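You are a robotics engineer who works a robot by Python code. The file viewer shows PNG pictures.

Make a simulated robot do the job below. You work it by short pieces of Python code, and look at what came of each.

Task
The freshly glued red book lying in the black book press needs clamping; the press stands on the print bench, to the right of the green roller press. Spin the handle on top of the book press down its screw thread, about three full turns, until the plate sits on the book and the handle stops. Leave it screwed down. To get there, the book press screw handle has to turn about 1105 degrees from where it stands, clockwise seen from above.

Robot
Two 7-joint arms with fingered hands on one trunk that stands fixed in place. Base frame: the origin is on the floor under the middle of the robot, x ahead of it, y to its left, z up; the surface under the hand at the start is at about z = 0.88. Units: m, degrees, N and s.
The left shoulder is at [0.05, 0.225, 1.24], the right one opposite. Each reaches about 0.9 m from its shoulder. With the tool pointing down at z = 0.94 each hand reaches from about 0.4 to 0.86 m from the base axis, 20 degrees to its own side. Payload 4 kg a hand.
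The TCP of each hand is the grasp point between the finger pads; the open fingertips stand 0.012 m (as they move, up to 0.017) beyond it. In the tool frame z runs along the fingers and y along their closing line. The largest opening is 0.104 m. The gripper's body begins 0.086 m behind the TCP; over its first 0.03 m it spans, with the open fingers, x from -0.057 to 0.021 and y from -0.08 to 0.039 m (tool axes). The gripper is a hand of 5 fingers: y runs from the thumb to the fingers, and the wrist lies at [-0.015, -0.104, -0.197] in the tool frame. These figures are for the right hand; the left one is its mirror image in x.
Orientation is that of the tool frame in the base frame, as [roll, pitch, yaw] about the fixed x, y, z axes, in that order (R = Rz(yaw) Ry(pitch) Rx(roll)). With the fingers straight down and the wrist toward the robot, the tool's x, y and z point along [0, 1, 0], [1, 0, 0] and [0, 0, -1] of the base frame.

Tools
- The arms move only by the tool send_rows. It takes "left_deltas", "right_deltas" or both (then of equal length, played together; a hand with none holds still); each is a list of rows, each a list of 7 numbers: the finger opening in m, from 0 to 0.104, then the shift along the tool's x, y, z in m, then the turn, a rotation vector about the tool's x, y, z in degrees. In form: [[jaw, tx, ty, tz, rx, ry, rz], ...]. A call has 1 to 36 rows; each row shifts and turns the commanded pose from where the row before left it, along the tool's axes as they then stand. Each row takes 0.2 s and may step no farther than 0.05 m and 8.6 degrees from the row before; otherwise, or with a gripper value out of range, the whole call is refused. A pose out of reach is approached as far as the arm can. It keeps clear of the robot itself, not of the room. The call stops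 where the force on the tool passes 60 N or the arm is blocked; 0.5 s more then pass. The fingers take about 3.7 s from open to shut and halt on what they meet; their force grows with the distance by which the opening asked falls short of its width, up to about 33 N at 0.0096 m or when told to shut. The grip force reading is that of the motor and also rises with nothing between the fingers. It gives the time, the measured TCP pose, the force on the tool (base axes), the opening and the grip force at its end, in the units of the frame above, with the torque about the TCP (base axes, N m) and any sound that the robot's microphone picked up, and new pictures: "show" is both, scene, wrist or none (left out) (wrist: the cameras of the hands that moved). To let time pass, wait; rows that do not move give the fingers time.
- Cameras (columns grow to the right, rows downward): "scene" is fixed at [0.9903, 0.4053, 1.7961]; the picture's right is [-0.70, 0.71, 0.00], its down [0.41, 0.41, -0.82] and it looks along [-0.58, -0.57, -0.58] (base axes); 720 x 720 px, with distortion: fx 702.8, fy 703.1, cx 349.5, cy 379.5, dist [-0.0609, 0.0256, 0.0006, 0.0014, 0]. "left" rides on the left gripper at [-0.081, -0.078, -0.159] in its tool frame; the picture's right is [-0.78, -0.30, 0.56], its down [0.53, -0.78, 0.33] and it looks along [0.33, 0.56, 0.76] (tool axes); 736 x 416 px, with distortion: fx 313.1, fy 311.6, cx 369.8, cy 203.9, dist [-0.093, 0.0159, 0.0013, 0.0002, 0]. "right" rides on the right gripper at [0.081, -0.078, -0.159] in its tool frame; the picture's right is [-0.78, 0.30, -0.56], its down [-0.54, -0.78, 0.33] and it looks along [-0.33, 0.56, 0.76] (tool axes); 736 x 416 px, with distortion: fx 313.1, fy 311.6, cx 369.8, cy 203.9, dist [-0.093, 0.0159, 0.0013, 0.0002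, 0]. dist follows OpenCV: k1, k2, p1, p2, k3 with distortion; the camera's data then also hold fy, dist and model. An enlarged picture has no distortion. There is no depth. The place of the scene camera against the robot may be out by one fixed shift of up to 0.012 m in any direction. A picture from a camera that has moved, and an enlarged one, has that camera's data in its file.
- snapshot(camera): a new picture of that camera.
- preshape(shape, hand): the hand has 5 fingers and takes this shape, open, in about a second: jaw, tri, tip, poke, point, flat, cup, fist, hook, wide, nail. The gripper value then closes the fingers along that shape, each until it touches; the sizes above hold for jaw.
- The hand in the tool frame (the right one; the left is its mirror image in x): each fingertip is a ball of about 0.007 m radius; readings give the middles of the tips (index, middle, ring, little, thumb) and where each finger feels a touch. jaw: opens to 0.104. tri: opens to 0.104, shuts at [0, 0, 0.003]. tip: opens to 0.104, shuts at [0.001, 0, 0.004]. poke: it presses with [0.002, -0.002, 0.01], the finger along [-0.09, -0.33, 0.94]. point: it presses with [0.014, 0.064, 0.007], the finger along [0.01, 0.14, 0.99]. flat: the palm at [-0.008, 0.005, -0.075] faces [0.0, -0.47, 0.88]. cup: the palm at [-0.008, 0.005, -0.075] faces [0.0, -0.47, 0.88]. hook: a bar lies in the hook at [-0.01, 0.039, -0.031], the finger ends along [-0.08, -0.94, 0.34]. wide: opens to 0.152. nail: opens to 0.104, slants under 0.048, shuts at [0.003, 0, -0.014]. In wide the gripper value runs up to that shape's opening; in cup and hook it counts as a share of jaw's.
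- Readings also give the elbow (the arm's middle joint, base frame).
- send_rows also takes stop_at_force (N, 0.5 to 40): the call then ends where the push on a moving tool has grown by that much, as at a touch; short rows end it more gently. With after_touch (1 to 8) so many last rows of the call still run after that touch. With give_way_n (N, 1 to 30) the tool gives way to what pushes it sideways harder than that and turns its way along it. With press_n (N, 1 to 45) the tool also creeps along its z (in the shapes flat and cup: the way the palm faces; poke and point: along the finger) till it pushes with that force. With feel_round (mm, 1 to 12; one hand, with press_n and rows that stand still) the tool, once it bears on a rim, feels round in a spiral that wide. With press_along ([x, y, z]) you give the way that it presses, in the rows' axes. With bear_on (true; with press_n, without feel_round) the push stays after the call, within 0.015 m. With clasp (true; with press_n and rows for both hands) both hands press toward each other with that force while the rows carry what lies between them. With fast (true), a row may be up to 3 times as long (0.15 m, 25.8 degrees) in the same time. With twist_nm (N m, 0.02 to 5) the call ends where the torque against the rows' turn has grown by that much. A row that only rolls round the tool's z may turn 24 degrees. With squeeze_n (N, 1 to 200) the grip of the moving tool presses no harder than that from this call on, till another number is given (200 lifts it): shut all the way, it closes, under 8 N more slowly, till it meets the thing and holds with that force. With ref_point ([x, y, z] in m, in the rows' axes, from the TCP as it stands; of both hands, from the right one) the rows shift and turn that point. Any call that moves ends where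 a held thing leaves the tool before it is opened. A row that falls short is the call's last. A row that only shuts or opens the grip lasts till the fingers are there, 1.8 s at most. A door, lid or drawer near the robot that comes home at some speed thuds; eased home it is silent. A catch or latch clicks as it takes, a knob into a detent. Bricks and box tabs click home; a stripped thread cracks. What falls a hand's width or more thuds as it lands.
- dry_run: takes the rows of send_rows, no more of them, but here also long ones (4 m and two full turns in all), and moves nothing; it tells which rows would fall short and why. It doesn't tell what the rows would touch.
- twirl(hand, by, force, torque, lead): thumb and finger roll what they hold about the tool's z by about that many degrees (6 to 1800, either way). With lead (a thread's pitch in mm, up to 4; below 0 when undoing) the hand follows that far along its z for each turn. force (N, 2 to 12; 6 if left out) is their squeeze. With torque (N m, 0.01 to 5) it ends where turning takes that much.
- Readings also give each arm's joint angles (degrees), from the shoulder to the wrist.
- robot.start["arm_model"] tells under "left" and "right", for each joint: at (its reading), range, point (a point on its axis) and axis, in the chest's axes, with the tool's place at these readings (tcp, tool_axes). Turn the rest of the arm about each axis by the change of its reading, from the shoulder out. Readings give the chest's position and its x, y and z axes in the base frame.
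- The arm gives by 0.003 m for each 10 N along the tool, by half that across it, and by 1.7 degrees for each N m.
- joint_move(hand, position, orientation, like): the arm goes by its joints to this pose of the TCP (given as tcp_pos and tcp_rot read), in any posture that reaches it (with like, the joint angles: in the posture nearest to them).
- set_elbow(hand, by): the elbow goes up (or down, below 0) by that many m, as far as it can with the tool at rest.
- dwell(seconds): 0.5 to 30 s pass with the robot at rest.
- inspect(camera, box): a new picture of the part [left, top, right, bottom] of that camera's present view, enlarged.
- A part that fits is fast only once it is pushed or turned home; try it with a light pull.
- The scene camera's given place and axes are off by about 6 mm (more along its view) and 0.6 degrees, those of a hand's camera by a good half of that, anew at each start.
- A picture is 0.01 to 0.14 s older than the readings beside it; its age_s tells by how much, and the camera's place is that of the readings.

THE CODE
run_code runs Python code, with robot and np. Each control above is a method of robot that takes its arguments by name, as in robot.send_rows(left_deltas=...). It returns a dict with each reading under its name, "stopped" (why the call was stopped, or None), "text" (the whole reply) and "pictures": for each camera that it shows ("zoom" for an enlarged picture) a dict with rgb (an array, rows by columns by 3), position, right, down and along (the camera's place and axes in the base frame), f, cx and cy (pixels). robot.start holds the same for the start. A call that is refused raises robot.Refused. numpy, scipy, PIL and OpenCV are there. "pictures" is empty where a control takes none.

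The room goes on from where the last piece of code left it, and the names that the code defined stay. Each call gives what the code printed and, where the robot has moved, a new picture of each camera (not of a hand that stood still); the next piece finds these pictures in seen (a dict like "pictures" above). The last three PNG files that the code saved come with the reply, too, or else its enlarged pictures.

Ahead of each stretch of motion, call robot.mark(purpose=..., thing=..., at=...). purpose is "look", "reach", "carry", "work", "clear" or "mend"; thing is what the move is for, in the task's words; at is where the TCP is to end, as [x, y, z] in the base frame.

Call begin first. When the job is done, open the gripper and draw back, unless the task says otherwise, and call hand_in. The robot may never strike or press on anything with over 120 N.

Request:
begin()

```text
The code runs in /workdir/runs/start0.
time_s: 0.0
left_tcp_pos: [0.4182, 0.1967, 1.4748]
left_tcp_rot: [-179.9, 0.1, 90.0]
left_force: [-0.7, 0.6, 0.5]
left_ft_torque: [0.03, 0.01, 0.02]
left_gripper_width: 0.1034
left_grip_force: 0.0
left_shape: jaw
left_fingertips: [[-0.0063, 0.058, 0.0029], [0.0111, 0.0582, 0.0047], [0.0278, 0.0596, 0.0004], [0.0427, 0.0571, -0.019], [0.0002, -0.0588, 0.0018]]
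left_joint angles: [154.3, 41.9, -98.2, 90.8, 110.5, -99.8, 49.3]
left_elbow: [0.1712, 0.4427, 1.4837]
right_tcp_pos: [0.4374, -0.1477, 1.4874]
right_tcp_rot: [180.0, -0.1, 89.8]
right_force: [0.1, 0.4, 0.8]
right_ft_torque: [-0.01, 0.02, -0.01]
right_gripper_width: 0.1036
right_grip_force: 0.0
right_shape: jaw
right_fingertips: [[0.0063, 0.0578, 0.0027], [-0.0109, 0.0593, 0.004], [-0.0274, 0.0593, 0.0002], [-0.0428, 0.0573, -0.0184], [0.0003, -0.0589, 0.0011]]
right_joint angles: [142.9, 33.8, -82.8, 84.2, 102.0, -107.0, 53.2]
right_elbow: [0.2279, -0.4031, 1.4798]
chest position: [0.0004, -0.001, 1.24]
chest axes: [[1.0, 0.0, 0.0], [0.0, 1.0, 0.0], [0.0, 0.0, 1.0]]
at 0 s; pictures: scene, right, left
```

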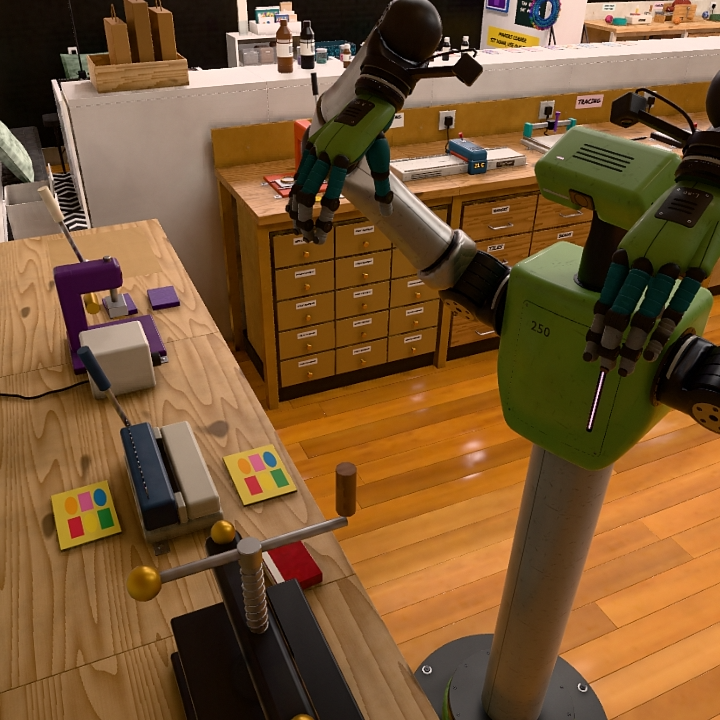

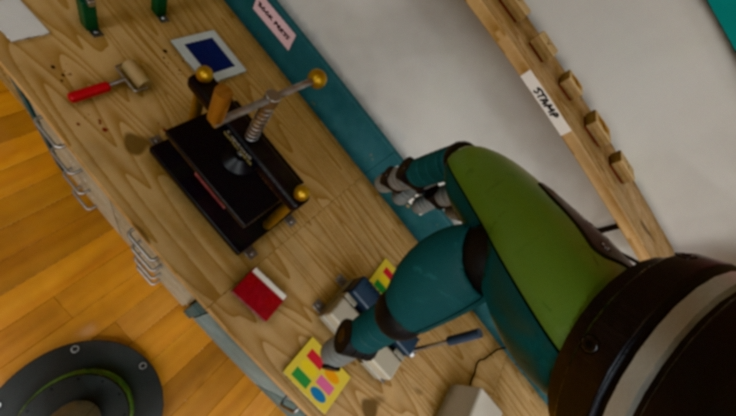

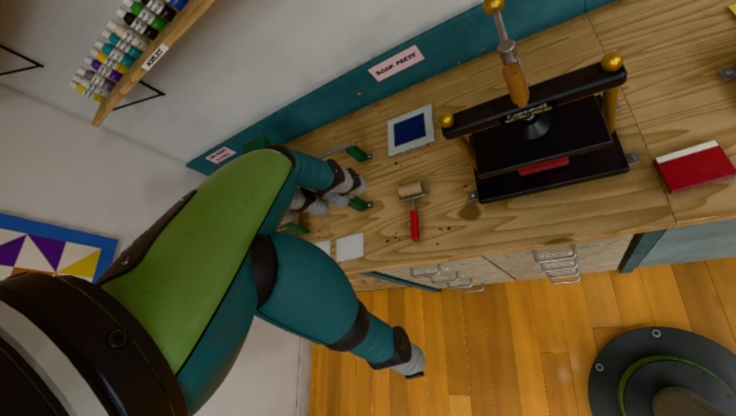

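```python
import json
s=robot.start
print(s.keys())
for k,v in s['pictures'].items():
    print(k,{a:b for a,b in v.items() if a!='rgb'})
print(s['arm_model'])
from PIL import Image
z1=robot.inspect(camera='scene',box=[110,440,390,720]); Image.fromarray(z1['pictures']['zoom']['rgb']).save('z1.png')
z2=robot.inspect(camera='right',box=[130,50,350,270]); Image.fromarray(z2['pictures']['zoom']['rgb']).save('z2.png')
z3=robot.inspect(camera='left',box=[425,0,645,220]); Image.fromarray(z3['pictures']['zoom']['rgb']).save('z3.png')
for z in (z1,z2,z3):
    v=z['pictures']['zoom']; print(v['rgb'].shape,{a:b for a,b in v.items() if a!='rgb'})
```

```text
dict_keys(['stopped', 'text', 'time_s', 'left_tcp_pos', 'left_tcp_rot', 'left_force', 'left_ft_torque', 'left_gripper_width', 'left_grip_force', 'left_shape', 'left_fingertips', 'left_joint angles', 'left_elbow', 'right_tcp_pos', 'right_tcp_rot', 'right_force', 'right_ft_torque', 'right_gripper_width', 'right_grip_force', 'right_shape', 'right_fingertips', 'right_joint angles', 'right_elbow', 'chest position', 'chest axes', 'pictures', 'arm_model'])
scene {'position': array([0.9903, 0.4053, 1.7961]), 'right': array([-0.703 ,  0.7112,  0.    ]), 'down': array([ 0.4097,  0.405 , -0.8174]), 'along': array([-0.5813, -0.5746, -0.5761]), 'f': 702.8, 'cx': 349.5, 'cy': 379.5, 'fy': 703.1, 'dist': array([-0.0609,  0.0256,  0.0006,  0.0014,  0.    ]), 'model': 'radial', 'age_s': 0.019}
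right {'position': array([ 0.3585, -0.0673,  1.6486]), 'right': array([ 0.2934, -0.7767,  0.5573]), 'down': array([-0.7775, -0.5331, -0.3336]), 'along': array([ 0.5562, -0.3355, -0.7603]), 'f': 313.1, 'cx': 369.8, 'cy': 203.9, 'fy': 311.6, 'dist': array([-0.093 ,  0.0159,  0.0013,  0.0002,  0.    ]), 'model': 'radial', 'age_s': 0.026}
left {'position': array([0.3399, 0.1151, 1.6338]), 'right': array([-0.2959, -0.7776, -0.5547]), 'down': array([-0.7769,  0.5338, -0.3339]), 'along': array([ 0.5557,  0.3322, -0.7621]), 'f': 313.1, 'cx': 369.8, 'cy': 203.9, 'fy': 311.6, 'dist': array([-0.093 ,  0.0159,  0.0013,  0.0002,  0.    ]), 'model': 'radial', 'age_s': 0.032}
{'left': {'at': [154.29, 41.95, -98.24, 90.81, 110.45, -99.75, 49.28], 'range': [[-66.0, 170.0], [-23.0, 147.0], [-147.0, 147.0], [2.0, 144.0], [-164.0, 164.0], [-115.0, 115.0], [-172.0, 172.0]], 'point': [[0.05, 0.155, 0.0], [0.05, 0.225, 0.0], [0.0839, 0.2952, 0.0704], [0.1712, 0.4442, 0.2452], [0.2213, 0.3787, 0.3142], [0.3136, 0.2114, 0.4319], [0.3467, 0.2113, 0.3879]], 'axis': [[0.0, -1.0, 0.0], [-0.901, 0.0, 0.4337], [-0.3226, -0.6684, -0.6702], [0.8502, 0.1066, -0.5156], [-0.4114, 0.7454, -0.5244], [-0.6048, -0.6537, -0.4547], [-0.6023, 0.002, 0.7983]], 'slides': [False, False, False, False, False, False, False], 'tcp': [0.4181, 0.1959, 0.2347], 'tool_axes': [[-0.0003, 1.0, -0.0027], [1.0, 0.0003, 0.0006], [0.0006, -0.0027, -1.0]]}, 'right': {'at': [142.86, 33.78, -82.8, 84.24, 102.02, -106.98, 53.2], 'range': [[-66.0, 170.0], [-23.0, 147.0], [-147.0, 147.0], [2.0, 144.0], [-164.0, 164.0], [-115.0, 115.0], [-172.0, 172.0]], 'point': [[0.05, -0.155, 0.0], [0.05, -0.225, 0.0], [0.1027, -0.2834, 0.0696], [0.2303, -0.4031, 0.2422], [0.2697, -0.3351, 0.3155], [0.3331, -0.1635, 0.4455], [0.3662, -0.1635, 0.4016]],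 'axis': [[0.0, -1.0, 0.0], [0.7971, 0.0, -0.6038], [0.5019, -0.5561, 0.6625], [-0.8329, -0.1041, 0.5436], [0.2825, 0.7646, 0.5793], [0.6389, -0.6004, 0.481], [0.6018, 0.0007, -0.7986]], 'slides': [False, False, False, False, False, False, False], 'tcp': [0.4375, -0.1483, 0.2483], 'tool_axes': [[0.0009, 1.0, 0.0015], [1.0, -0.0009, 0.0], [0.0, 0.0015, -1.0]]}}
(720, 720, 3) {'position': array([0.9903, 0.4053, 1.7961]), 'right': array([-0.703 ,  0.7112,  0.    ]), 'down': array([ 0.4097,  0.405 , -0.8174]), 'along': array([-0.5813, -0.5746, -0.5761]), 'f': 1766.8, 'cx': 616.2, 'cy': -152.1, 'age_s': 0.019}
(416, 736, 3) {'position': array([ 0.3585, -0.0673,  1.6486]), 'right': array([ 0.2934, -0.7767,  0.5573]), 'down': array([-0.7775, -0.5331, -0.3336]), 'along': array([ 0.5562, -0.3355, -0.7603]), 'f': 546.7, 'cx': 612.2, 'cy': 293.3, 'age_s': 0.026}
(416, 736, 3) {'position': array([0.3399, 0.1151, 1.6338]), 'right': array([-0.2959, -0.7776, -0.5547]), 'down': array([-0.7769,  0.5338, -0.3339]), 'along': array([ 0.5557,  0.3322, -0.7621]), 'f': 528.0, 'cx': 62.0, 'cy': 387.3, 'age_s': 0.032}
at 0 s; pictures: z1.png, z2.png, z3.png
```

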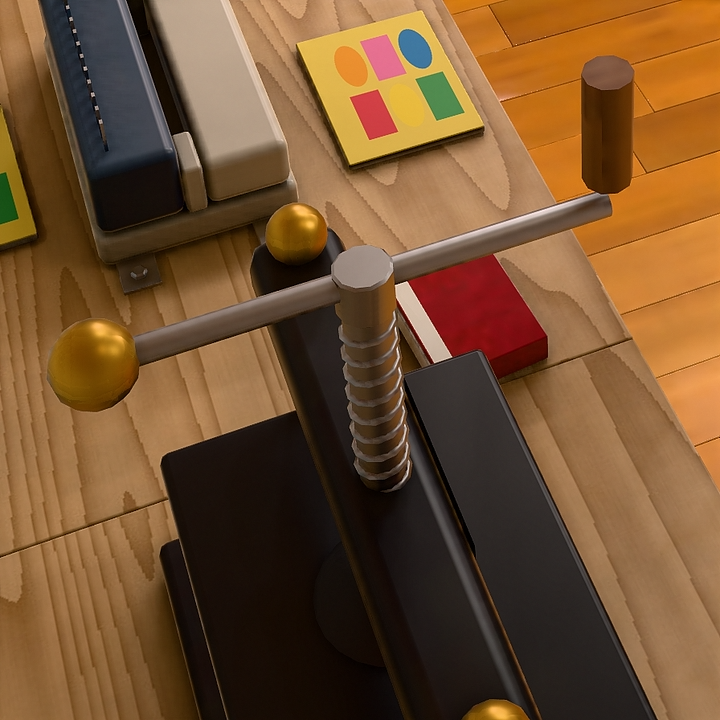

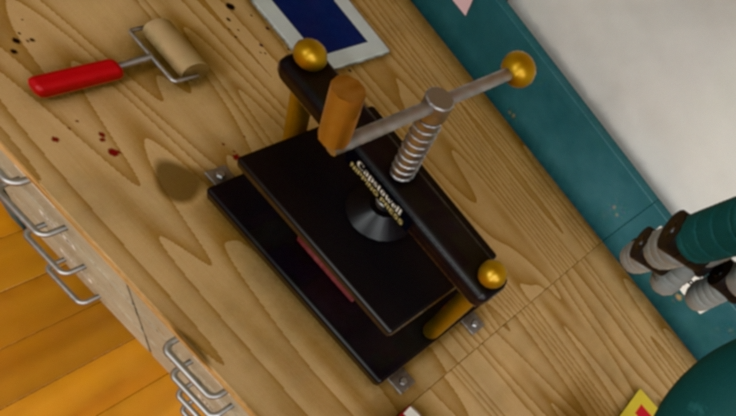

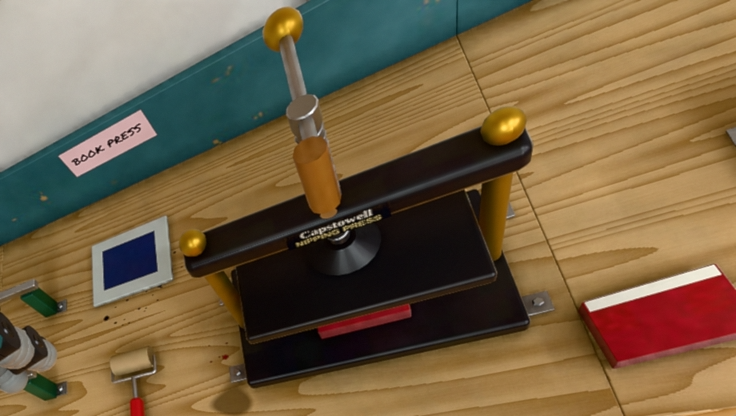

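```python
Z=[z['pictures']['zoom'] for z in (z1,z2,z3)]
def ray(p,uv):
    u,v=uv
    if 'dist' in p:
        import cv2
        K=np.array([[p['f'],0,p['cx']],[0,p['fy'],p['cy']],[0,0,1]])
        x,y=cv2.undistortPoints(np.array([[[u,v]]],float),K,np.array(p['dist']))[0,0]
    else:
        x=(u-p['cx'])/p['f']; y=(v-p['cy'])/p['f']
    d=x*np.array(p['right'])+y*np.array(p['down'])+np.array(p['along'])
    return np.array(p['position']),d/np.linalg.norm(d)
def tri(obs):
    A=np.zeros((3,3));b=np.zeros(3);rs=[]
    for p,uv in obs:
        o,d=ray(p,uv);M=np.eye(3)-np.outer(d,d);A+=M;b+=M@o;rs.append((o,M))
    x=np.linalg.solve(A,b)
    return x,[round(float(np.linalg.norm(M@(x-o))),4) for o,M in rs]
def proj(p,X):
    d=np.array(X)-p['position']
    x=d@p['right']/(d@p['along']);y=d@p['down']/(d@p['along'])
    if 'dist' in p:
        k1,k2,p1,p2,k3=p['dist'];r2=x*x+y*y
        x,y=x*(1+k1*r2+k2*r2*r2)+2*p1*x*y+p2*(r2+2*x*x), y*(1+k1*r2+k2*r2*r2)+p1*(r2+2*y*y)+2*p2*x*y
        return np.array([p['f']*x+p['cx'],p['fy']*y+p['cy']])
    return np.array([p['f']*x+p['cx'],p['f']*y+p['cy']])
np.set_printoptions(precision=4,suppress=True)
pts={'knobtop':[(608,72),(347,86),(311,150)],
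'head':[(363,267),(439,98),(302,106)],
'ball':[(93,365),(518,69),(283,28)],
'ballR':[(296,234),(492,274),(503,126)],
'ballL':[None,(309,54),(192,243)],
'knobbot':[(606,178),(334,143),(325,202)]}
for k,v in pts.items():
    print(k,tri([(p,uv) for p,uv in zip(Z,v) if uv]), tri([(p,uv) for p,uv in zip(Z[1:],v[1:]) if uv]))
a=robot.inspect(camera='scene',box=[290,440,410,560]); Image.fromarray(a['pictures']['zoom']['rgb']).save('z1.png')
b=robot.inspect(camera='scene',box=[195,525,315,645]); Image.fromarray(b['pictures']['zoom']['rgb']).save('z2.png')
c=robot.inspect(camera='right',box=[185,60,335,145]); Image.fromarray(c['pictures']['zoom']['rgb']).save('z3.png')
```

```text
knobtop (array([0.6171, 0.0225, 1.3148]), [0.0083, 0.0024, 0.0072]) (array([0.6091, 0.0189, 1.3277]), [0.0008, 0.0008])
head (array([ 0.7183, -0.0173,  1.2498]), [0.0089, 0.0014, 0.0077]) (array([ 0.7074, -0.0197,  1.2647]), [0.0008, 0.0008])
ball (array([ 0.8195, -0.0569,  1.2451]), [0.0093, 0.0013, 0.0081]) (array([ 0.8047, -0.0579,  1.261 ]), [0.0013, 0.0013])
ballR (array([ 0.6671, -0.1531,  1.1271]), [0.0106, 0.0024, 0.0086]) (array([ 0.6569, -0.1511,  1.1484]), [0.0003, 0.0003])
ballL (array([0.759 , 0.1119, 1.1459]), [0.0008, 0.0008]) (array([0.759 , 0.1119, 1.1459]), [0.0008, 0.0008])
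knobbot (array([0.6171, 0.0206, 1.2519]), [0.0081, 0.0019, 0.0066]) (array([0.613 , 0.0171, 1.2614]), [0.0018, 0.0018])
at 0 s; pictures: z1.png, z2.png, z3.png
```

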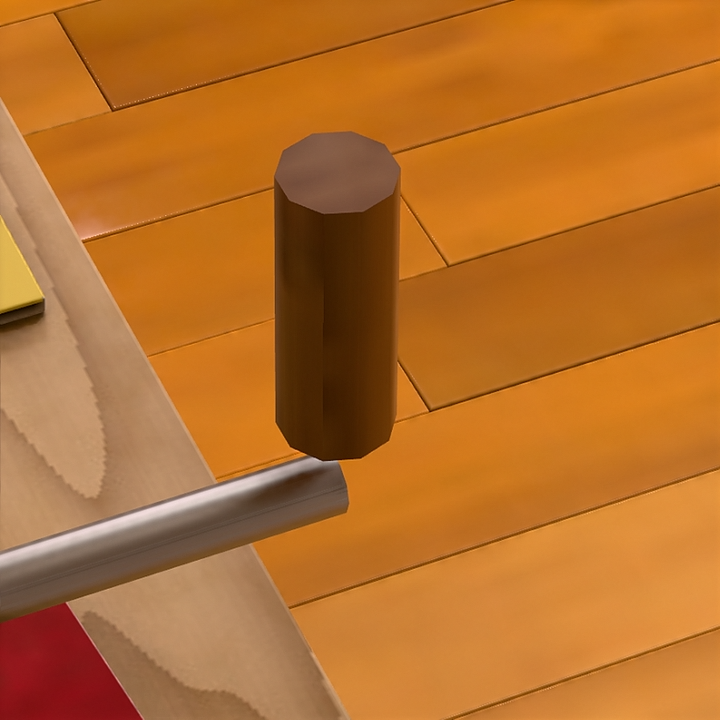

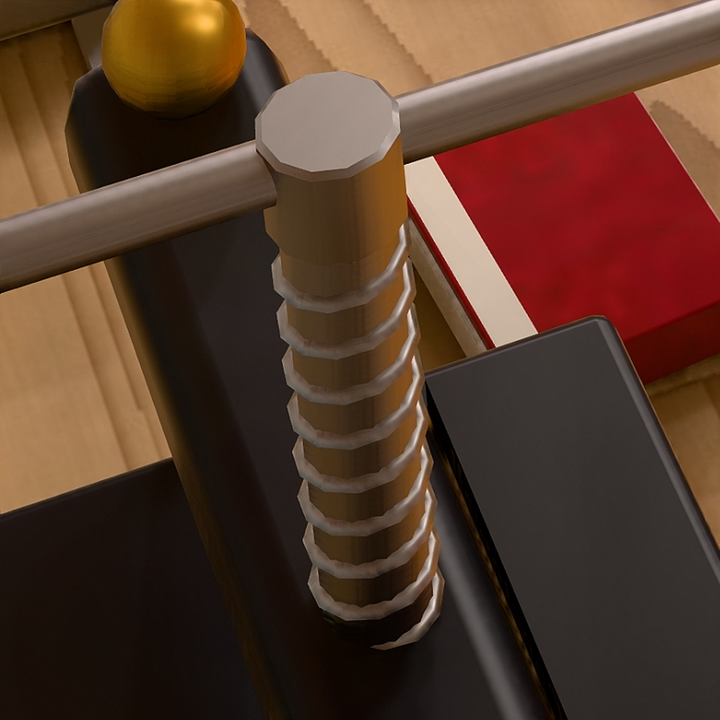

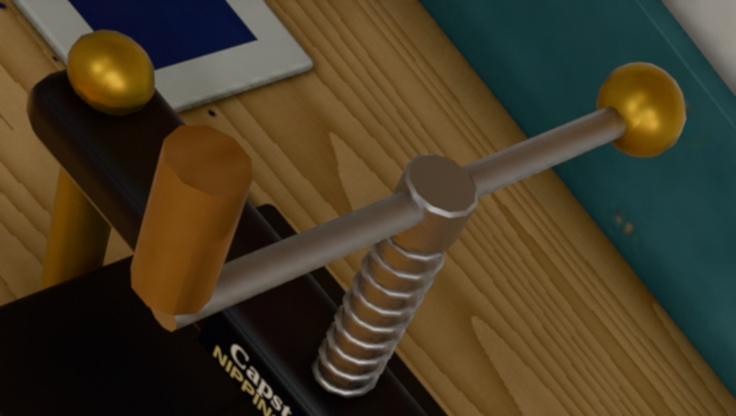

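```python
from scipy.spatial.transform import Rotation as Rot
from PIL import ImageDraw
def pose(r,h): return np.array(r[h+'_tcp_pos']),Rot.from_euler('xyz',r[h+'_tcp_rot'],degrees=True).as_matrix()
def tips(r,h):
    p,R=pose(r,h); return p+np.array(r[h+'_fingertips'])@R.T
def zoom(cam,box,name=None,marks=None,rad=0.007):
    z=robot.inspect(camera=cam,box=box)['pictures']['zoom']
    if name:
        im=Image.fromarray(z['rgb']);d=ImageDraw.Draw(im)
        if marks is not None:
            for X in marks:
                u,v=proj(z,X); rr=z['f']*rad/((np.array(X)-z['position'])@z['along'])
                d.ellipse([u-rr,v-rr,u+rr,v+rr],outline=(0,255,255)); print(name,round(u,1),round(v,1),round(rr,1))
        im.save(name)
    return z
Za,Zb,Zc=[x['pictures']['zoom'] for x in (a,b,c)]
f1=zoom('scene',[280,140,400,260],'z1.png',tips(s,'right'))
f2=zoom('scene',[570,280,690,400],'z2.png',tips(s,'left'))
f3=zoom('right',[290,150,490,390],'z3.png',tips(s,'right'))
```

```text
z1.png 199.7 524.6 37.2
z1.png 132.8 508.0 36.8
z1.png 74.6 465.5 36.4
z1.png 24.7 348.7 36.5
z1.png 598.8 348.2 34.2
z2.png 111.6 374.6 47.2
z2.png 216.6 430.4 47.9
z2.png 326.0 453.7 49.0
z2.png 467.4 371.2 50.6
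z2.png 508.9 112.6 42.8
z3.png 347.2 63.7 16.1
z3.png 375.8 83.5 15.6
z3.png 408.2 100.3 15.4
z3.png 461.6 109.1 16.1
z3.png 259.7 352.9 22.5
at 0 s; pictures: z1.png, z2.png, z3.png
```

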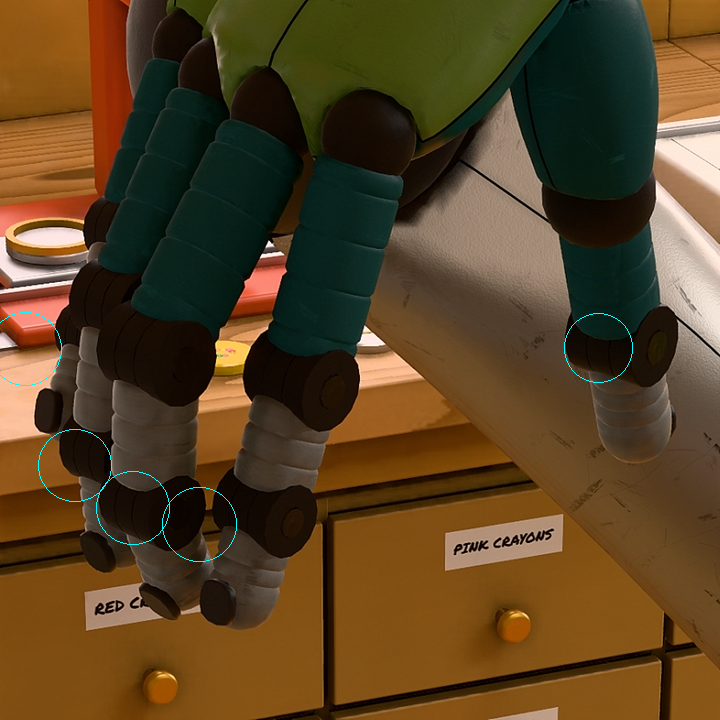

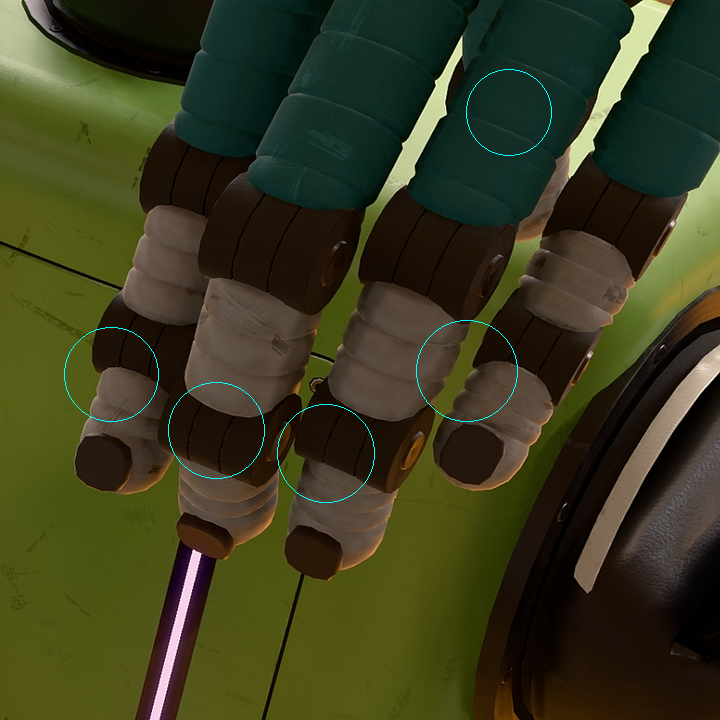

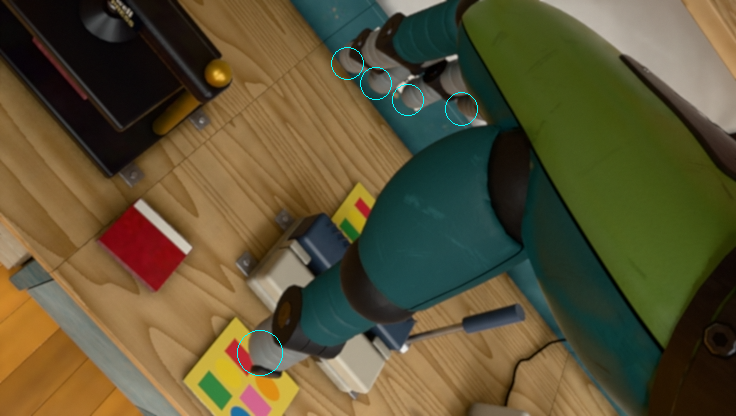

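```python
g1=zoom('scene',[200,430,370,600],'z1.png')
g2=zoom('right',[190,250,410,416],'z2.png')
g3=zoom('left',[430,0,640,130],'z3.png')
```

```text
at 0 s; pictures: z1.png, z2.png, z3.png
```

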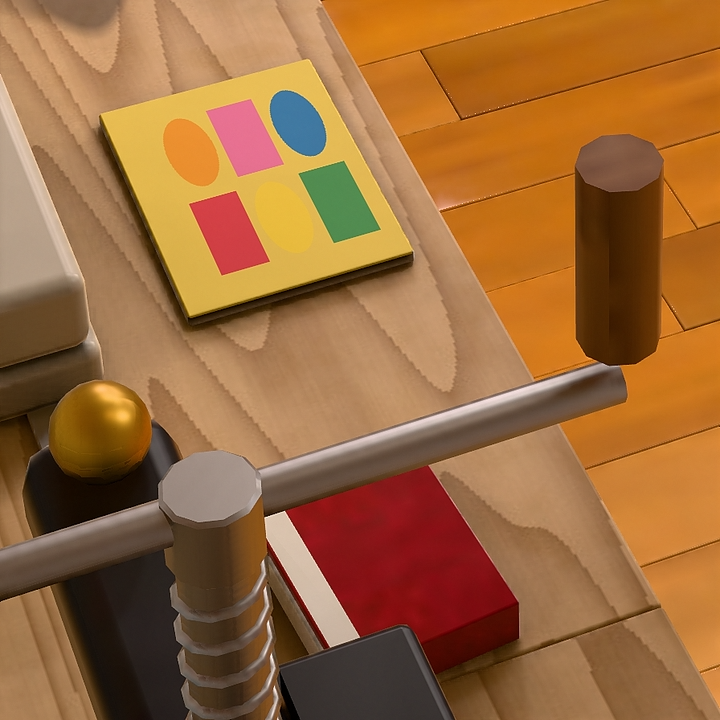

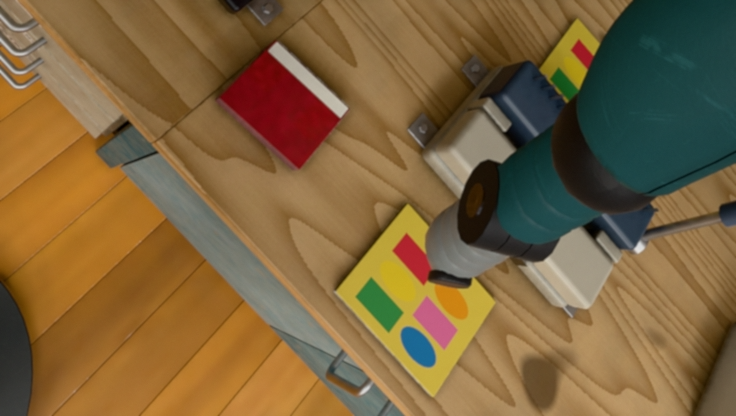

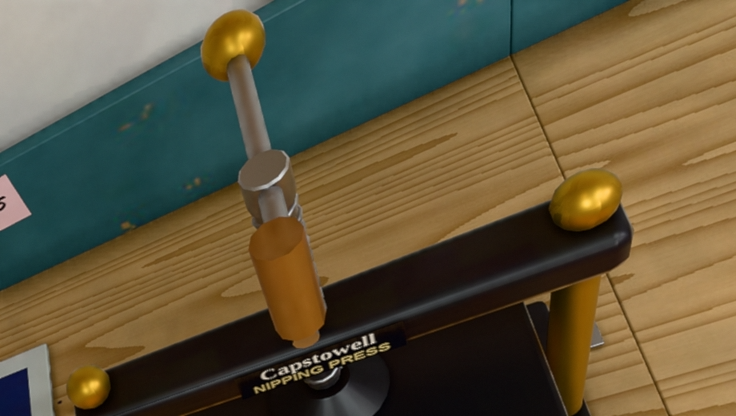

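```python
h1=zoom('scene',[405,510,615,720],'z1.png')
h2=zoom('right',[0,320,180,416],'z2.png')
h3=zoom('left',[570,315,736,416],'z3.png')
```

```text
at 0 s; pictures: z1.png, z2.png, z3.png
```

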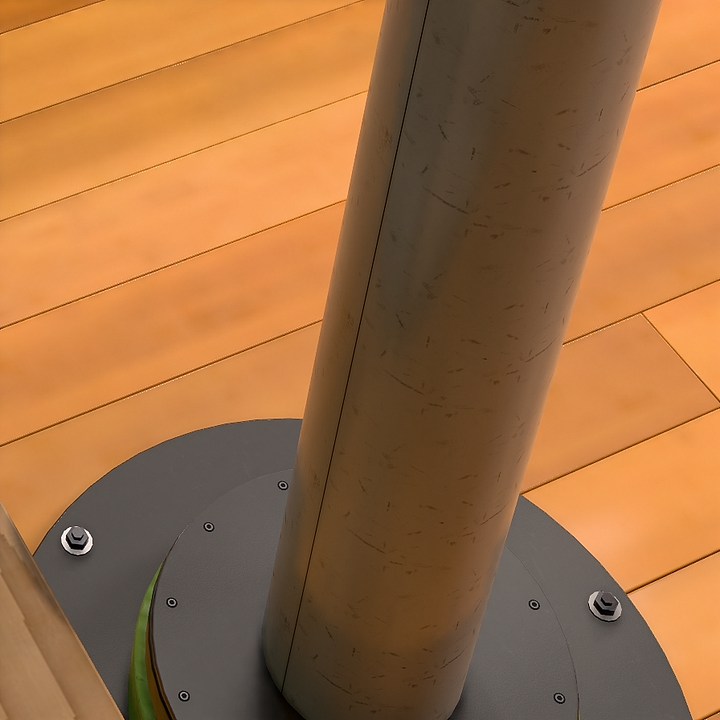

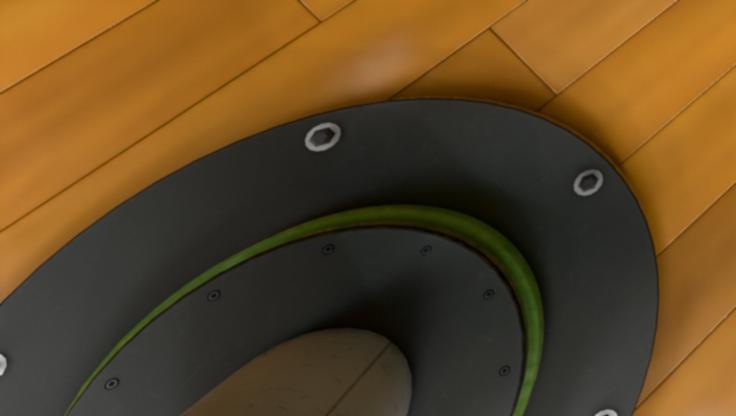

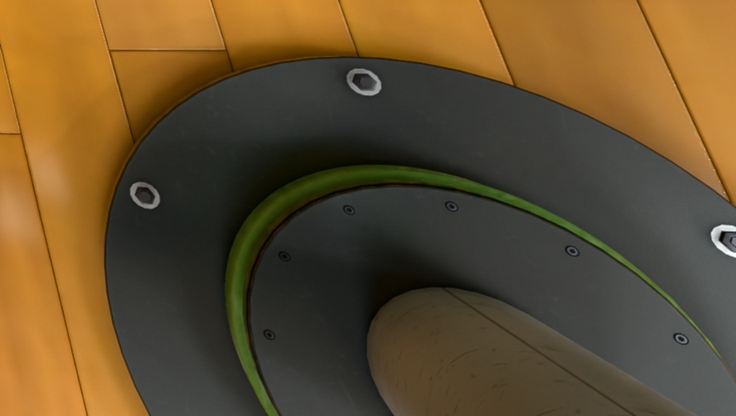

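```python
def onz(p,uv,z):
    o,d=ray(p,uv);return o+d*(z-o[2])/d[2]
bolts=[('s',h1,(77,541)),('s',h1,(604.5,606)),('r',h2,(323,137)),('r',h2,(588,182)),('l',h3,(145,195)),('l',h3,(364,82))]
for c_,p,uv in bolts:
    X=onz(p,uv,0.015);print(c_,X,np.hypot(*X[:2]),np.degrees(np.arctan2(X[1],X[0])))
from scipy.optimize import least_squares
OBS={
'knobtop':[('s',Za,(337,172)),('r',Zc,(206,160)),('l',g3,(276,239))],
'head':[('s',Zb,(328,121)),('r',Zc,(442,183)),('l',g3,(264,169))],
'ball':[('s',Z[0],(93,365)),('r',Zc,(641.5,109)),('l',g3,(233,45))],
'ballR':[('s',g1,(100.5,431)),('r',Z[1],(492,274)),('l',g3,(586,200))],
'ballL':[('r',Zc,(110.5,72)),('l',g3,(88,387))],
'c1':[('s',g1,(413,252)),('r',g2,(336,291))],
'c2':[('s',g1,(189,317)),('r',g2,(408,204))],
'c3':[('s',g1,(100,114)),('r',g2,(495,302))],
'c4':[('s',g1,(309,59)),('r',g2,(433,396))],
'blue':[('s',g1,(298,123)),('r',g2,(418.5,347))],
'book':[('s',g1,(518,601)),('r',g2,(219,97)),('l',Z[2],(617,363))],
'book2':[('r',g2,(277,42)),('l',Z[2],(584,302))],
'book3':[('r',g2,(348,108)),('l',Z[2],(715,265))],
}
tr,tl=tips(s,'right'),tips(s,'left')
KNOWN=[('s',f1,(238,593),tr[0]),('s',f1,(176,580),tr[1]),('s',f1,(634,427),tr[4]),
('s',f2,(124,449),tl[0]),('s',f2,(228,503),tl[1]),('s',f2,(336,527),tl[2]),('s',f2,(481,442),tl[3]),
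('r',f3,(265,350),tr[4])]
CI={'s':0,'r':1,'l':2}
def corr(p,e):
    B=np.array([p['right'],p['down'],p['along']]).T
    q=dict(p);q['position']=p['position']+B@e[:3]
    B2=B@Rot.from_rotvec(e[3:]).as_matrix()
    q['right'],q['down'],q['along']=B2.T
    return q
def rres(p,uv,X):
    d=(X-p['position'])@p['along']
    return (proj(p,X)-uv)/p['f']*d
def BA():
    names=list(OBS)
    x0=np.concatenate([np.zeros(18),[0.26,0.015]]+[tri([(p,uv) for _,p,uv in OBS[n]])[0] for n in names])
    def res(x):
        E=x[:18].reshape(3,6);P=dict(zip(names,x[20:].reshape(-1,3)));r=[]
        r+=list(E[0,:3]/0.009)+list(E[0,3:]/np.radians(0.5))
        for i in (1,2): r+=list(E[i,:3]/0.0025)+list(E[i,3:]/np.radians(0.3))
        for n in names:
            for c_,p,uv in OBS[n]:
                r+=list(rres(corr(p,E[CI[c_]]),uv,P[n])/(0.0012*np.linalg.norm(P[n]-p['position'])))
        for c_,p,uv,X in KNOWN: r+=list(rres(corr(p,E[CI[c_]]),uv,X)/0.0012)
        for c_,p,uv in bolts:
            X=onz(p,uv,0.015);an=np.radians(np.round(np.degrees(np.arctan2(X[1],X[0]))/30)*30)
            r+=list(rres(corr(p,E[CI[c_]]),uv,np.array([x[18]*np.cos(an),x[18]*np.sin(an),x[19]]))/0.003)
        r+=[(x[19]-0.015)/0.01,(P['ballL'][2]-P['ballR'][2])/0.0005]
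        r+=list(((P['ballL']+P['ballR'])/2-P['head'])[:2]/0.0005)
        r+=[(P[k][2]-P['c1'][2])/0.0005 for k in ('c2','c3','c4','blue')]
        return np.array(r)
    o=least_squares(res,x0,x_scale=0.01)
    cov=np.linalg.inv(o.jac.T@o.jac);sd=np.sqrt(np.diag(cov))
    E=o.x[:18].reshape(3,6);P=dict(zip(names,o.x[20:].reshape(-1,3)))
    print('chi2',2*o.cost,len(o.fun)-len(o.x),'max',np.abs(o.fun).max());print(E[:,:3],np.degrees(E[:,3:]),o.x[18:20])
    for i,n in enumerate(names):print(n,P[n],sd[20+3*i:23+3*i])
    d=P['knobtop']-P['head'];print('R',np.hypot(*d[:2]),np.degrees(np.arctan2(d[1],d[0])))
    d=P['ball']-P['head'];print('Rb',np.hypot(*d[:2]),np.degrees(np.arctan2(d[1],d[0])))
    return E,P
E,P=BA()
```

```text
s [ 0.041  -0.2298  0.015 ] 0.23346538713229795 -79.87413093302436
s [-0.2144  0.1101  0.015 ] 0.24103016894913615 152.80763093914726
r [0.1979 0.1488 0.015 ] 0.24760677037910764 36.926271102978724
r [ 0.2325 -0.0982  0.015 ] 0.252417944709606 -22.900083376696177
l [0.2049 0.1366 0.015 ] 0.2462482221222056 33.688592265067115
l [ 0.237  -0.1116  0.015 ] 0.2619418220112858 -25.210172572619676
chi2 524.3683408215521 57 max 7.864350720084703
[[-0.0154 -0.0005 -0.0177]
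 [-0.0071  0.001   0.0028]
 [ 0.0031  0.0009  0.0081]] [[ 0.8524  0.474   0.1681]
 [-1.2699  0.9076  0.5065]
 [-0.0069  0.8212  0.4424]] [0.2409 0.0334]
knobtop [0.6127 0.0131 1.3111] [0.0011 0.0011 0.0012]
head [ 0.7159 -0.0299  1.2427] [0.0012 0.0012 0.0014]
ball [ 0.8203 -0.0713  1.2346] [0.0014 0.0015 0.0016]
ballR [ 0.6622 -0.1657  1.1212] [0.0012 0.0013 0.0017]
ballL [0.7692 0.1038 1.1209] [0.0016 0.0014 0.0017]
c1 [ 0.3729 -0.3574  0.8782] [0.0015 0.0021 0.0035]
c2 [ 0.4693 -0.3973  0.8782] [0.0015 0.0024 0.0035]
c3 [ 0.4135 -0.535   0.8782] [0.0017 0.003  0.0035]
c4 [ 0.317  -0.4951  0.8782] [0.0018 0.0027 0.0035]
blue [ 0.3518 -0.4625  0.8782] [0.0017 0.0026 0.0035]
book [ 0.4868 -0.1703  0.8932] [0.0013 0.0014 0.0031]
book2 [ 0.5555 -0.1924  0.9016] [0.002  0.0022 0.006 ]
book3 [ 0.5252 -0.2859  0.9079] [0.0019 0.003  0.0063]
R 0.11185852286530255 157.36084329197362
Rb 0.11229537807909082 -21.585251261365947
at 0 s; pictures: none, as the robot has not moved
```

```python
def BA():
    names=list(OBS)
    x0=np.concatenate([np.zeros(18),[0.25,0.015,np.radians(-24)]]+[tri([(p,uv) for _,p,uv in OBS[n]])[0] for n in names])
    def res(x):
        E=x[:18].reshape(3,6);P=dict(zip(names,x[21:].reshape(-1,3)));r=[]
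        r+=list(E[0,:3]/0.009)+list(E[0,3:]/np.radians(0.5))
        for i in (1,2): r+=list(E[i,:3]/0.0025)+list(E[i,3:]/np.radians(0.3))
        for n in names:
            for c_,p,uv in OBS[n]:
                r+=list(rres(corr(p,E[CI[c_]]),uv,P[n])/(0.0012*max(0.4,np.linalg.norm(P[n]-p['position']))))
        for c_,p,uv,X in KNOWN: r+=list(rres(corr(p,E[CI[c_]]),uv,X)/0.0012)
        for c_,p,uv in bolts:
            X=onz(p,uv,0.015);an=np.radians(np.round((np.degrees(np.arctan2(X[1],X[0]))+24)/60)*60)+x[20]
            r+=list(rres(corr(p,E[CI[c_]]),uv,np.array([x[18]*np.cos(an),x[18]*np.sin(an),x[19]]))/0.003)
        r+=[(x[19]-0.015)/0.01,(P['ballL'][2]-P['ballR'][2])/0.0005]
        r+=list(((P['ballL']+P['ballR'])/2-P['head'])[:2]/0.0005)
        r+=[(P[k][2]-P['c1'][2])/0.0005 for k in ('c2','c3','c4','blue')]
        return np.array(r)
    o=least_squares(res,x0,x_scale=0.01)
    cov=np.linalg.inv(o.jac.T@o.jac);sd=np.sqrt(np.diag(cov))
    E=o.x[:18].reshape(3,6);P=dict(zip(names,o.x[21:].reshape(-1,3)))
    print('chi2',2*o.cost,len(o.fun)-len(o.x),'max',np.abs(o.fun).max());print(E[:,:3],np.degrees(E[:,3:]),o.x[18:21])
    for i,n in enumerate(names):print(n,P[n],sd[21+3*i:24+3*i])
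    d=P['knobtop']-P['head'];print('R',np.hypot(*d[:2]),np.degrees(np.arctan2(d[1],d[0])))
    d=P['ball']-P['head'];print('Rb',np.hypot(*d[:2]),np.degrees(np.arctan2(d[1],d[0])))
    return E,P
E,P=BA()
# sizes
def depth(p,X): return (X-p['position'])@p['along']
qa=corr(Za,E[0]);qb=corr(Zb,E[0]);q0=corr(Z[0],E[0])
print('knob dia',126/qa['f']*depth(qa,P['knobtop']),'ball dia',90/q0['f']*depth(q0,P['ball'])*0.96)
for dz in (0.055,0.06,0.065,0.07): print(dz,proj(qa,P['knobtop']-[0,0,dz]))
# thread rings (front)
dirc=(qb['position']-P['head']);dirc[2]=0;dirc/=np.linalg.norm(dirc)
zs=[]
for uv in [(325,307),(330,354),(335,399),(340,445),(345,488),(348,531),(352,573),(356,615)]:
    o,d=ray(qb,uv);t=((P['head']+0.013*dirc-o)@dirc)/(d@dirc);zs.append((o+t*d)[2])
print(np.array(zs),np.diff(zs))
k1=zoom('left',[465,110,635,210],'z1.png')
k2=zoom('right',[140,120,320,260],'z2.png')
```

```text
chi2 21.85147661763868 56 max 1.5185193465161149
[[-0.003  -0.0033 -0.0117]
 [-0.0016  0.0002 -0.0009]
 [-0.0004 -0.0007  0.0016]] [[ 0.5614 -0.2591 -0.2748]
 [-0.2322 -0.0206  0.2823]
 [-0.4556 -0.2407  0.3024]] [ 0.2482  0.0236 -0.3896]
knobtop [0.6148 0.0208 1.3172] [0.0011 0.0011 0.0013]
head [ 0.7178 -0.0189  1.2505] [0.0012 0.0013 0.0015]
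ball [ 0.8206 -0.0587  1.2436] [0.0014 0.0015 0.0016]
ballR [ 0.6654 -0.1541  1.1288] [0.0012 0.0014 0.0017]
ballL [0.7704 0.1167 1.1288] [0.0016 0.0015 0.0018]
c1 [ 0.3819 -0.3473  0.8836] [0.0015 0.0021 0.0035]
c2 [ 0.4784 -0.3852  0.8836] [0.0016 0.0024 0.0035]
c3 [ 0.4253 -0.5218  0.8836] [0.0018 0.003  0.0035]
c4 [ 0.3289 -0.484   0.8836] [0.0018 0.0027 0.0035]
blue [ 0.3628 -0.4513  0.8836] [0.0017 0.0026 0.0035]
book [ 0.4923 -0.1582  0.9   ] [0.0013 0.0014 0.0031]
book2 [ 0.5625 -0.1805  0.9015] [0.002  0.0022 0.006 ]
book3 [ 0.5336 -0.2755  0.9053] [0.0019 0.0029 0.0063]
R 0.11032823059368911 158.9021983060912
Rb 0.11027231971160978 -21.15498062525767
knob dia 0.021811692040909957 ball dia 0.03394887497966795
0.055 [337.1578 400.6954]
0.06 [337.197  420.5544]
0.065 [337.2359 440.2655]
0.07 [337.2746 459.8304]
[1.2178 1.2051 1.1927 1.1798 1.1675 1.1551 1.1426 1.13  ] [-0.0127 -0.0124 -0.0129 -0.0123 -0.0124 -0.0124 -0.0127]
at 0 s; pictures: z1.png, z2.png
```

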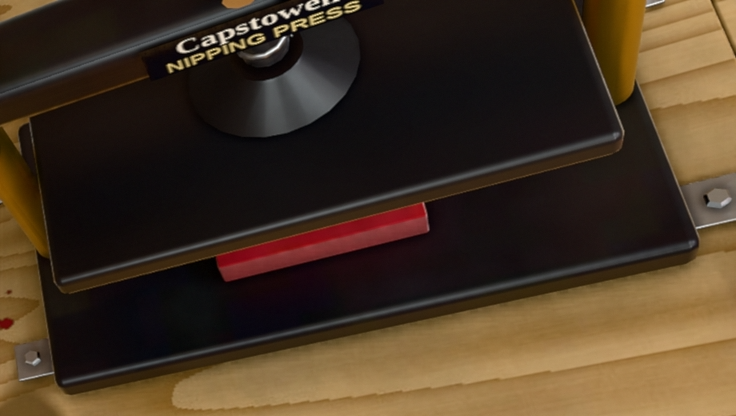

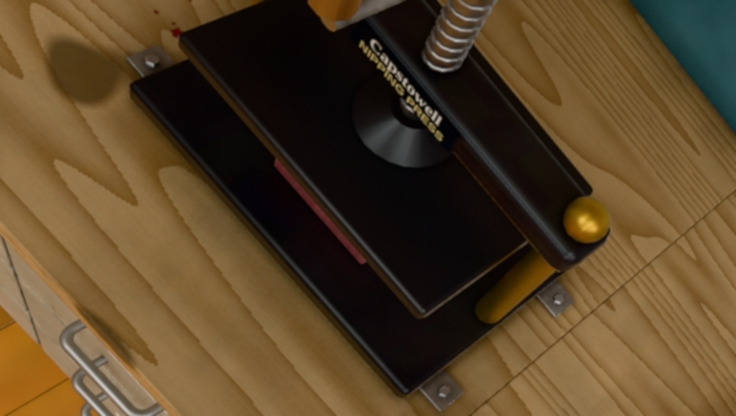

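```python
C=P['head'][:2].copy();RAD=0.110;A0=158.9;ZT=P['knobtop'][2]
nrm=np.array([np.cos(np.radians(-21.1)),np.sin(np.radians(-21.1))])
w=onz(corr(g3,E[2]),(511,56),0.88);print('wall',w,(w[:2]-C)@nrm)
K1,K2=corr(k1,E[2]),corr(k2,E[1])
for n,u1,u2 in [('plateR top',(620,135),(424,313)),('plateL top',(58,283),(181,38)),('baseR top',(696,244),(405,392)),('baseL top',(58,385),(133,88)),('bookL top',(220,267),(276,160)),('bookR top',(427,211),(366,262))]:
    print(n,tri([(K1,u1),(K2,u2)]))
def orient(psi,th):
    t=np.radians(th)
    R0=np.array([[np.cos(t),0,np.sin(t)],[0,-1,0],[np.sin(t),0,-np.cos(t)]]).T
    return Rot.from_euler('z',psi,degrees=True).as_matrix()@R0
def mkrows(p,R,wps):
    rows=[]
    for j,q,Q in wps:
        rows.append([float(j)]+list(map(float,R.T@(q-p)))+list(map(float,Rot.from_matrix(R.T@Q).as_rotvec(degrees=True))))
        p,R=q,Q
    return rows
LEAD=0.0125
def knob(t,z0=ZT-0.022):
    a=np.radians(A0-t);return np.array([C[0]+RAD*np.cos(a),C[1]+RAD*np.sin(a),z0-LEAD*t/360])
p0,R0=pose(s,'right')
for psi,th in [(60,35),(58,40),(55,45),(55,50)]:
    Rg=orient(psi,th)
    ds=[np.linalg.norm(knob(t)+Rg@np.array([-0.015,-0.104,-0.197])-[0.05,-0.225,1.24]) for t in range(0,1110,10)]
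    wps=[(0.06,knob(0)-0.07*Rg[:,2],Rg),(0.06,knob(0),Rg)]+[(0.06,knob(t),Rg) for t in np.linspace(0,1110,35)[1:]]
    r=robot.dry_run(right_deltas=mkrows(p0,R0,wps))
    print(psi,th,min(ds),max(ds),r['text'])
```

```text
wall [ 1.0029 -0.3488  0.88  ] 0.3847682976857369
plateR top (array([ 0.5941, -0.1029,  1.0184]), [0.0, 0.0])
plateL top (array([0.6842, 0.1276, 1.0143]), [0.0009, 0.0009])
baseR top (array([ 0.571 , -0.1295,  0.9054]), [0.0, 0.0])
baseL top (array([0.6914, 0.1651, 0.8861]), [0.0013, 0.0013])
bookL top (array([0.6847, 0.0491, 0.9216]), [0.0025, 0.0025])
bookR top (array([ 0.6467, -0.0491,  0.9246]), [0.0033, 0.0033])
60 35 0.45983462054479796 0.6774207856785028 every row is in reach
right fingertips at the last pose, as now bent (base frame): [[0.702, 0.044, 1.258], [0.696, 0.031, 1.248], [0.688, 0.017, 1.241], [0.675, -0.002, 1.248], [0.598, 0.097, 1.256]]
58 40 0.44647191347972387 0.6645812119335821 every row is in reach
right fingertips at the last pose, as now bent (base frame): [[0.701, 0.041, 1.259], [0.695, 0.03, 1.247], [0.687, 0.017, 1.239], [0.672, -0.002, 1.244], [0.598, 0.099, 1.256]]
55 45 0.4329451156892729 0.6517307223162997 every row is in reach
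right fingertips at the last pose, as now bent (base frame): [[0.699, 0.039, 1.26], [0.694, 0.029, 1.247], [0.685, 0.017, 1.238], [0.67, -0.002, 1.241], [0.601, 0.101, 1.256]]
55 50 0.42079168748178364 0.6401133706701712 every row is in reach
right fingertips at the last pose, as now bent (base frame): [[0.699, 0.039, 1.26], [0.694, 0.03, 1.247], [0.686, 0.018, 1.236], [0.671, -0.001, 1.237], [0.601, 0.102, 1.256]]
at 0 s; pictures: scene
```

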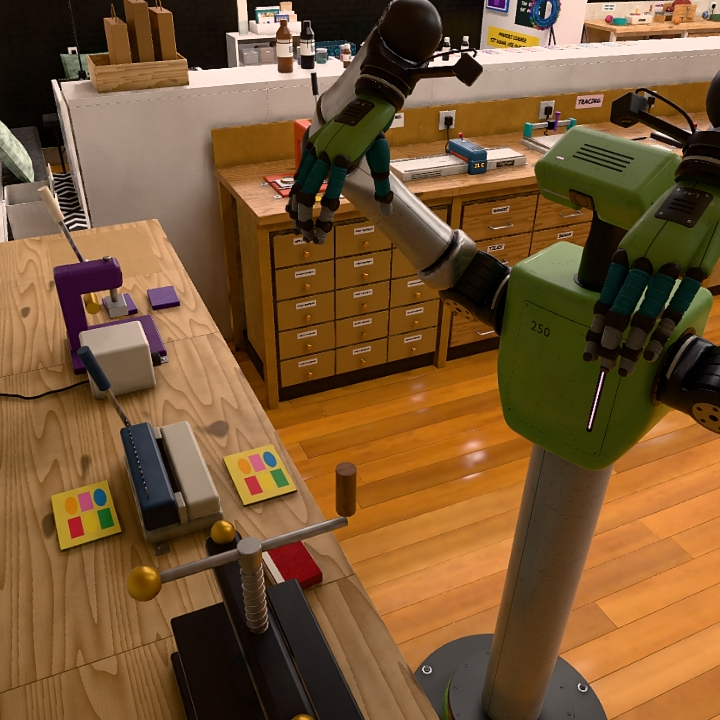

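```python
Rg=orient(55,45)
hdir=Rg[:,2].copy();hdir[2]=0;hdir/=np.linalg.norm(hdir)
G=knob(0,ZT-0.020)-0.0015*hdir
pre=G-0.055*Rg[:,2]
cmd_p,cmd_R=p0.copy(),R0.copy()
def send(wps,**kw):
    global cmd_p,cmd_R
    r=robot.send_rows(right_deltas=mkrows(cmd_p,cmd_R,wps),**kw)
    cmd_p,cmd_R=wps[-1][1].copy(),wps[-1][2].copy()
    print(r['text'])
    p,R=pose(r,'right');print('err mm',(p-cmd_p)*1000,'deg',Rot.from_matrix(R@cmd_R.T).as_rotvec(degrees=True))
    return r
N=13;rv=Rot.from_matrix(R0.T@Rg).as_rotvec();ctl=pre-0.08*Rg[:,2]
wps=[]
for i in range(1,N+1):
    u=(1-np.cos(np.pi*i/N))/2
    wps.append((0.104-0.046*i/N,(1-u)**2*p0+2*u*(1-u)*ctl+u*u*pre,R0@Rot.from_rotvec(rv*u).as_matrix()))
robot.mark(purpose='reach',thing='book press screw handle',at=list(map(float,G)))
r1=send(wps)
m1=zoom('right',[230,150,470,330],'z1.png')
m2=zoom('scene',[260,370,440,550],'z2.png')
print(proj(corr(m1,E[1]),P['knobtop']),proj(corr(m1,E[1]),P['knobtop']-[0,0,0.06]),proj(corr(m1,E[1]),P['head']))
print([proj(corr(m2,E[0]),t) for t in tips(r1,'right')])
```

```text
time_s: 3.1
left_tcp_pos: [0.4182, 0.1968, 1.4748]
left_tcp_rot: [-179.9, 0.1, 90.0]
left_force: [-0.2, -0.1, -0.3]
left_ft_torque: [-0.03, -0.03, -0.03]
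left_gripper_width: 0.1034
left_grip_force: 0.1
left_shape: jaw
left_fingertips: [[-0.0063, 0.058, 0.0029], [0.0111, 0.0582, 0.0047], [0.0278, 0.0596, 0.0004], [0.0427, 0.0571, -0.019], [0.0002, -0.0588, 0.0018]]
left_joint angles: [154.3, 41.9, -98.2, 90.8, 110.4, -99.8, 49.3]
left_elbow: [0.1712, 0.4427, 1.4837]
right_tcp_pos: [0.591, -0.0124, 1.336]
right_tcp_rot: [179.7, -44.8, 55.4]
right_force: [-0.2, 0.8, -0.1]
right_ft_torque: [0.03, 0.03, -0.05]
right_gripper_width: 0.0547
right_grip_force: 0.1
right_shape: jaw
right_fingertips: [[0.0063, 0.0349, 0.003], [-0.0109, 0.0361, 0.0026], [-0.0268, 0.0376, 0.0003], [-0.0432, 0.0386, -0.0113], [0.0003, -0.0338, 0.0024]]
right_joint angles: [124.8, 30.0, -94.4, 102.3, 71.1, -73.4, 128.4]
right_elbow: [0.3087, -0.3837, 1.417]
right joints allow a turn about the tool's z of: [80.0, -360.0]
chest position: [0.0004, -0.0009, 1.24]
chest axes: [[1.0, 0.0, 0.0], [0.0, 1.0, -0.0001], [0.0, 0.0001, 1.0]]
err mm [-0.9715 -0.0407 -0.1106] deg [-0.2855 -0.0604  0.1882]
[298.2587 247.5977] [342.7618 322.2163] [373.7714 108.3752]
[array([193.3144, 262.0336]), array([184.1696, 267.768 ]), array([173.883 , 266.0258]), array([162.0611, 231.5103]), array([445.2743, 234.6198])]
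at 3 s; pictures: scene, right, z1.png, z2.png
```

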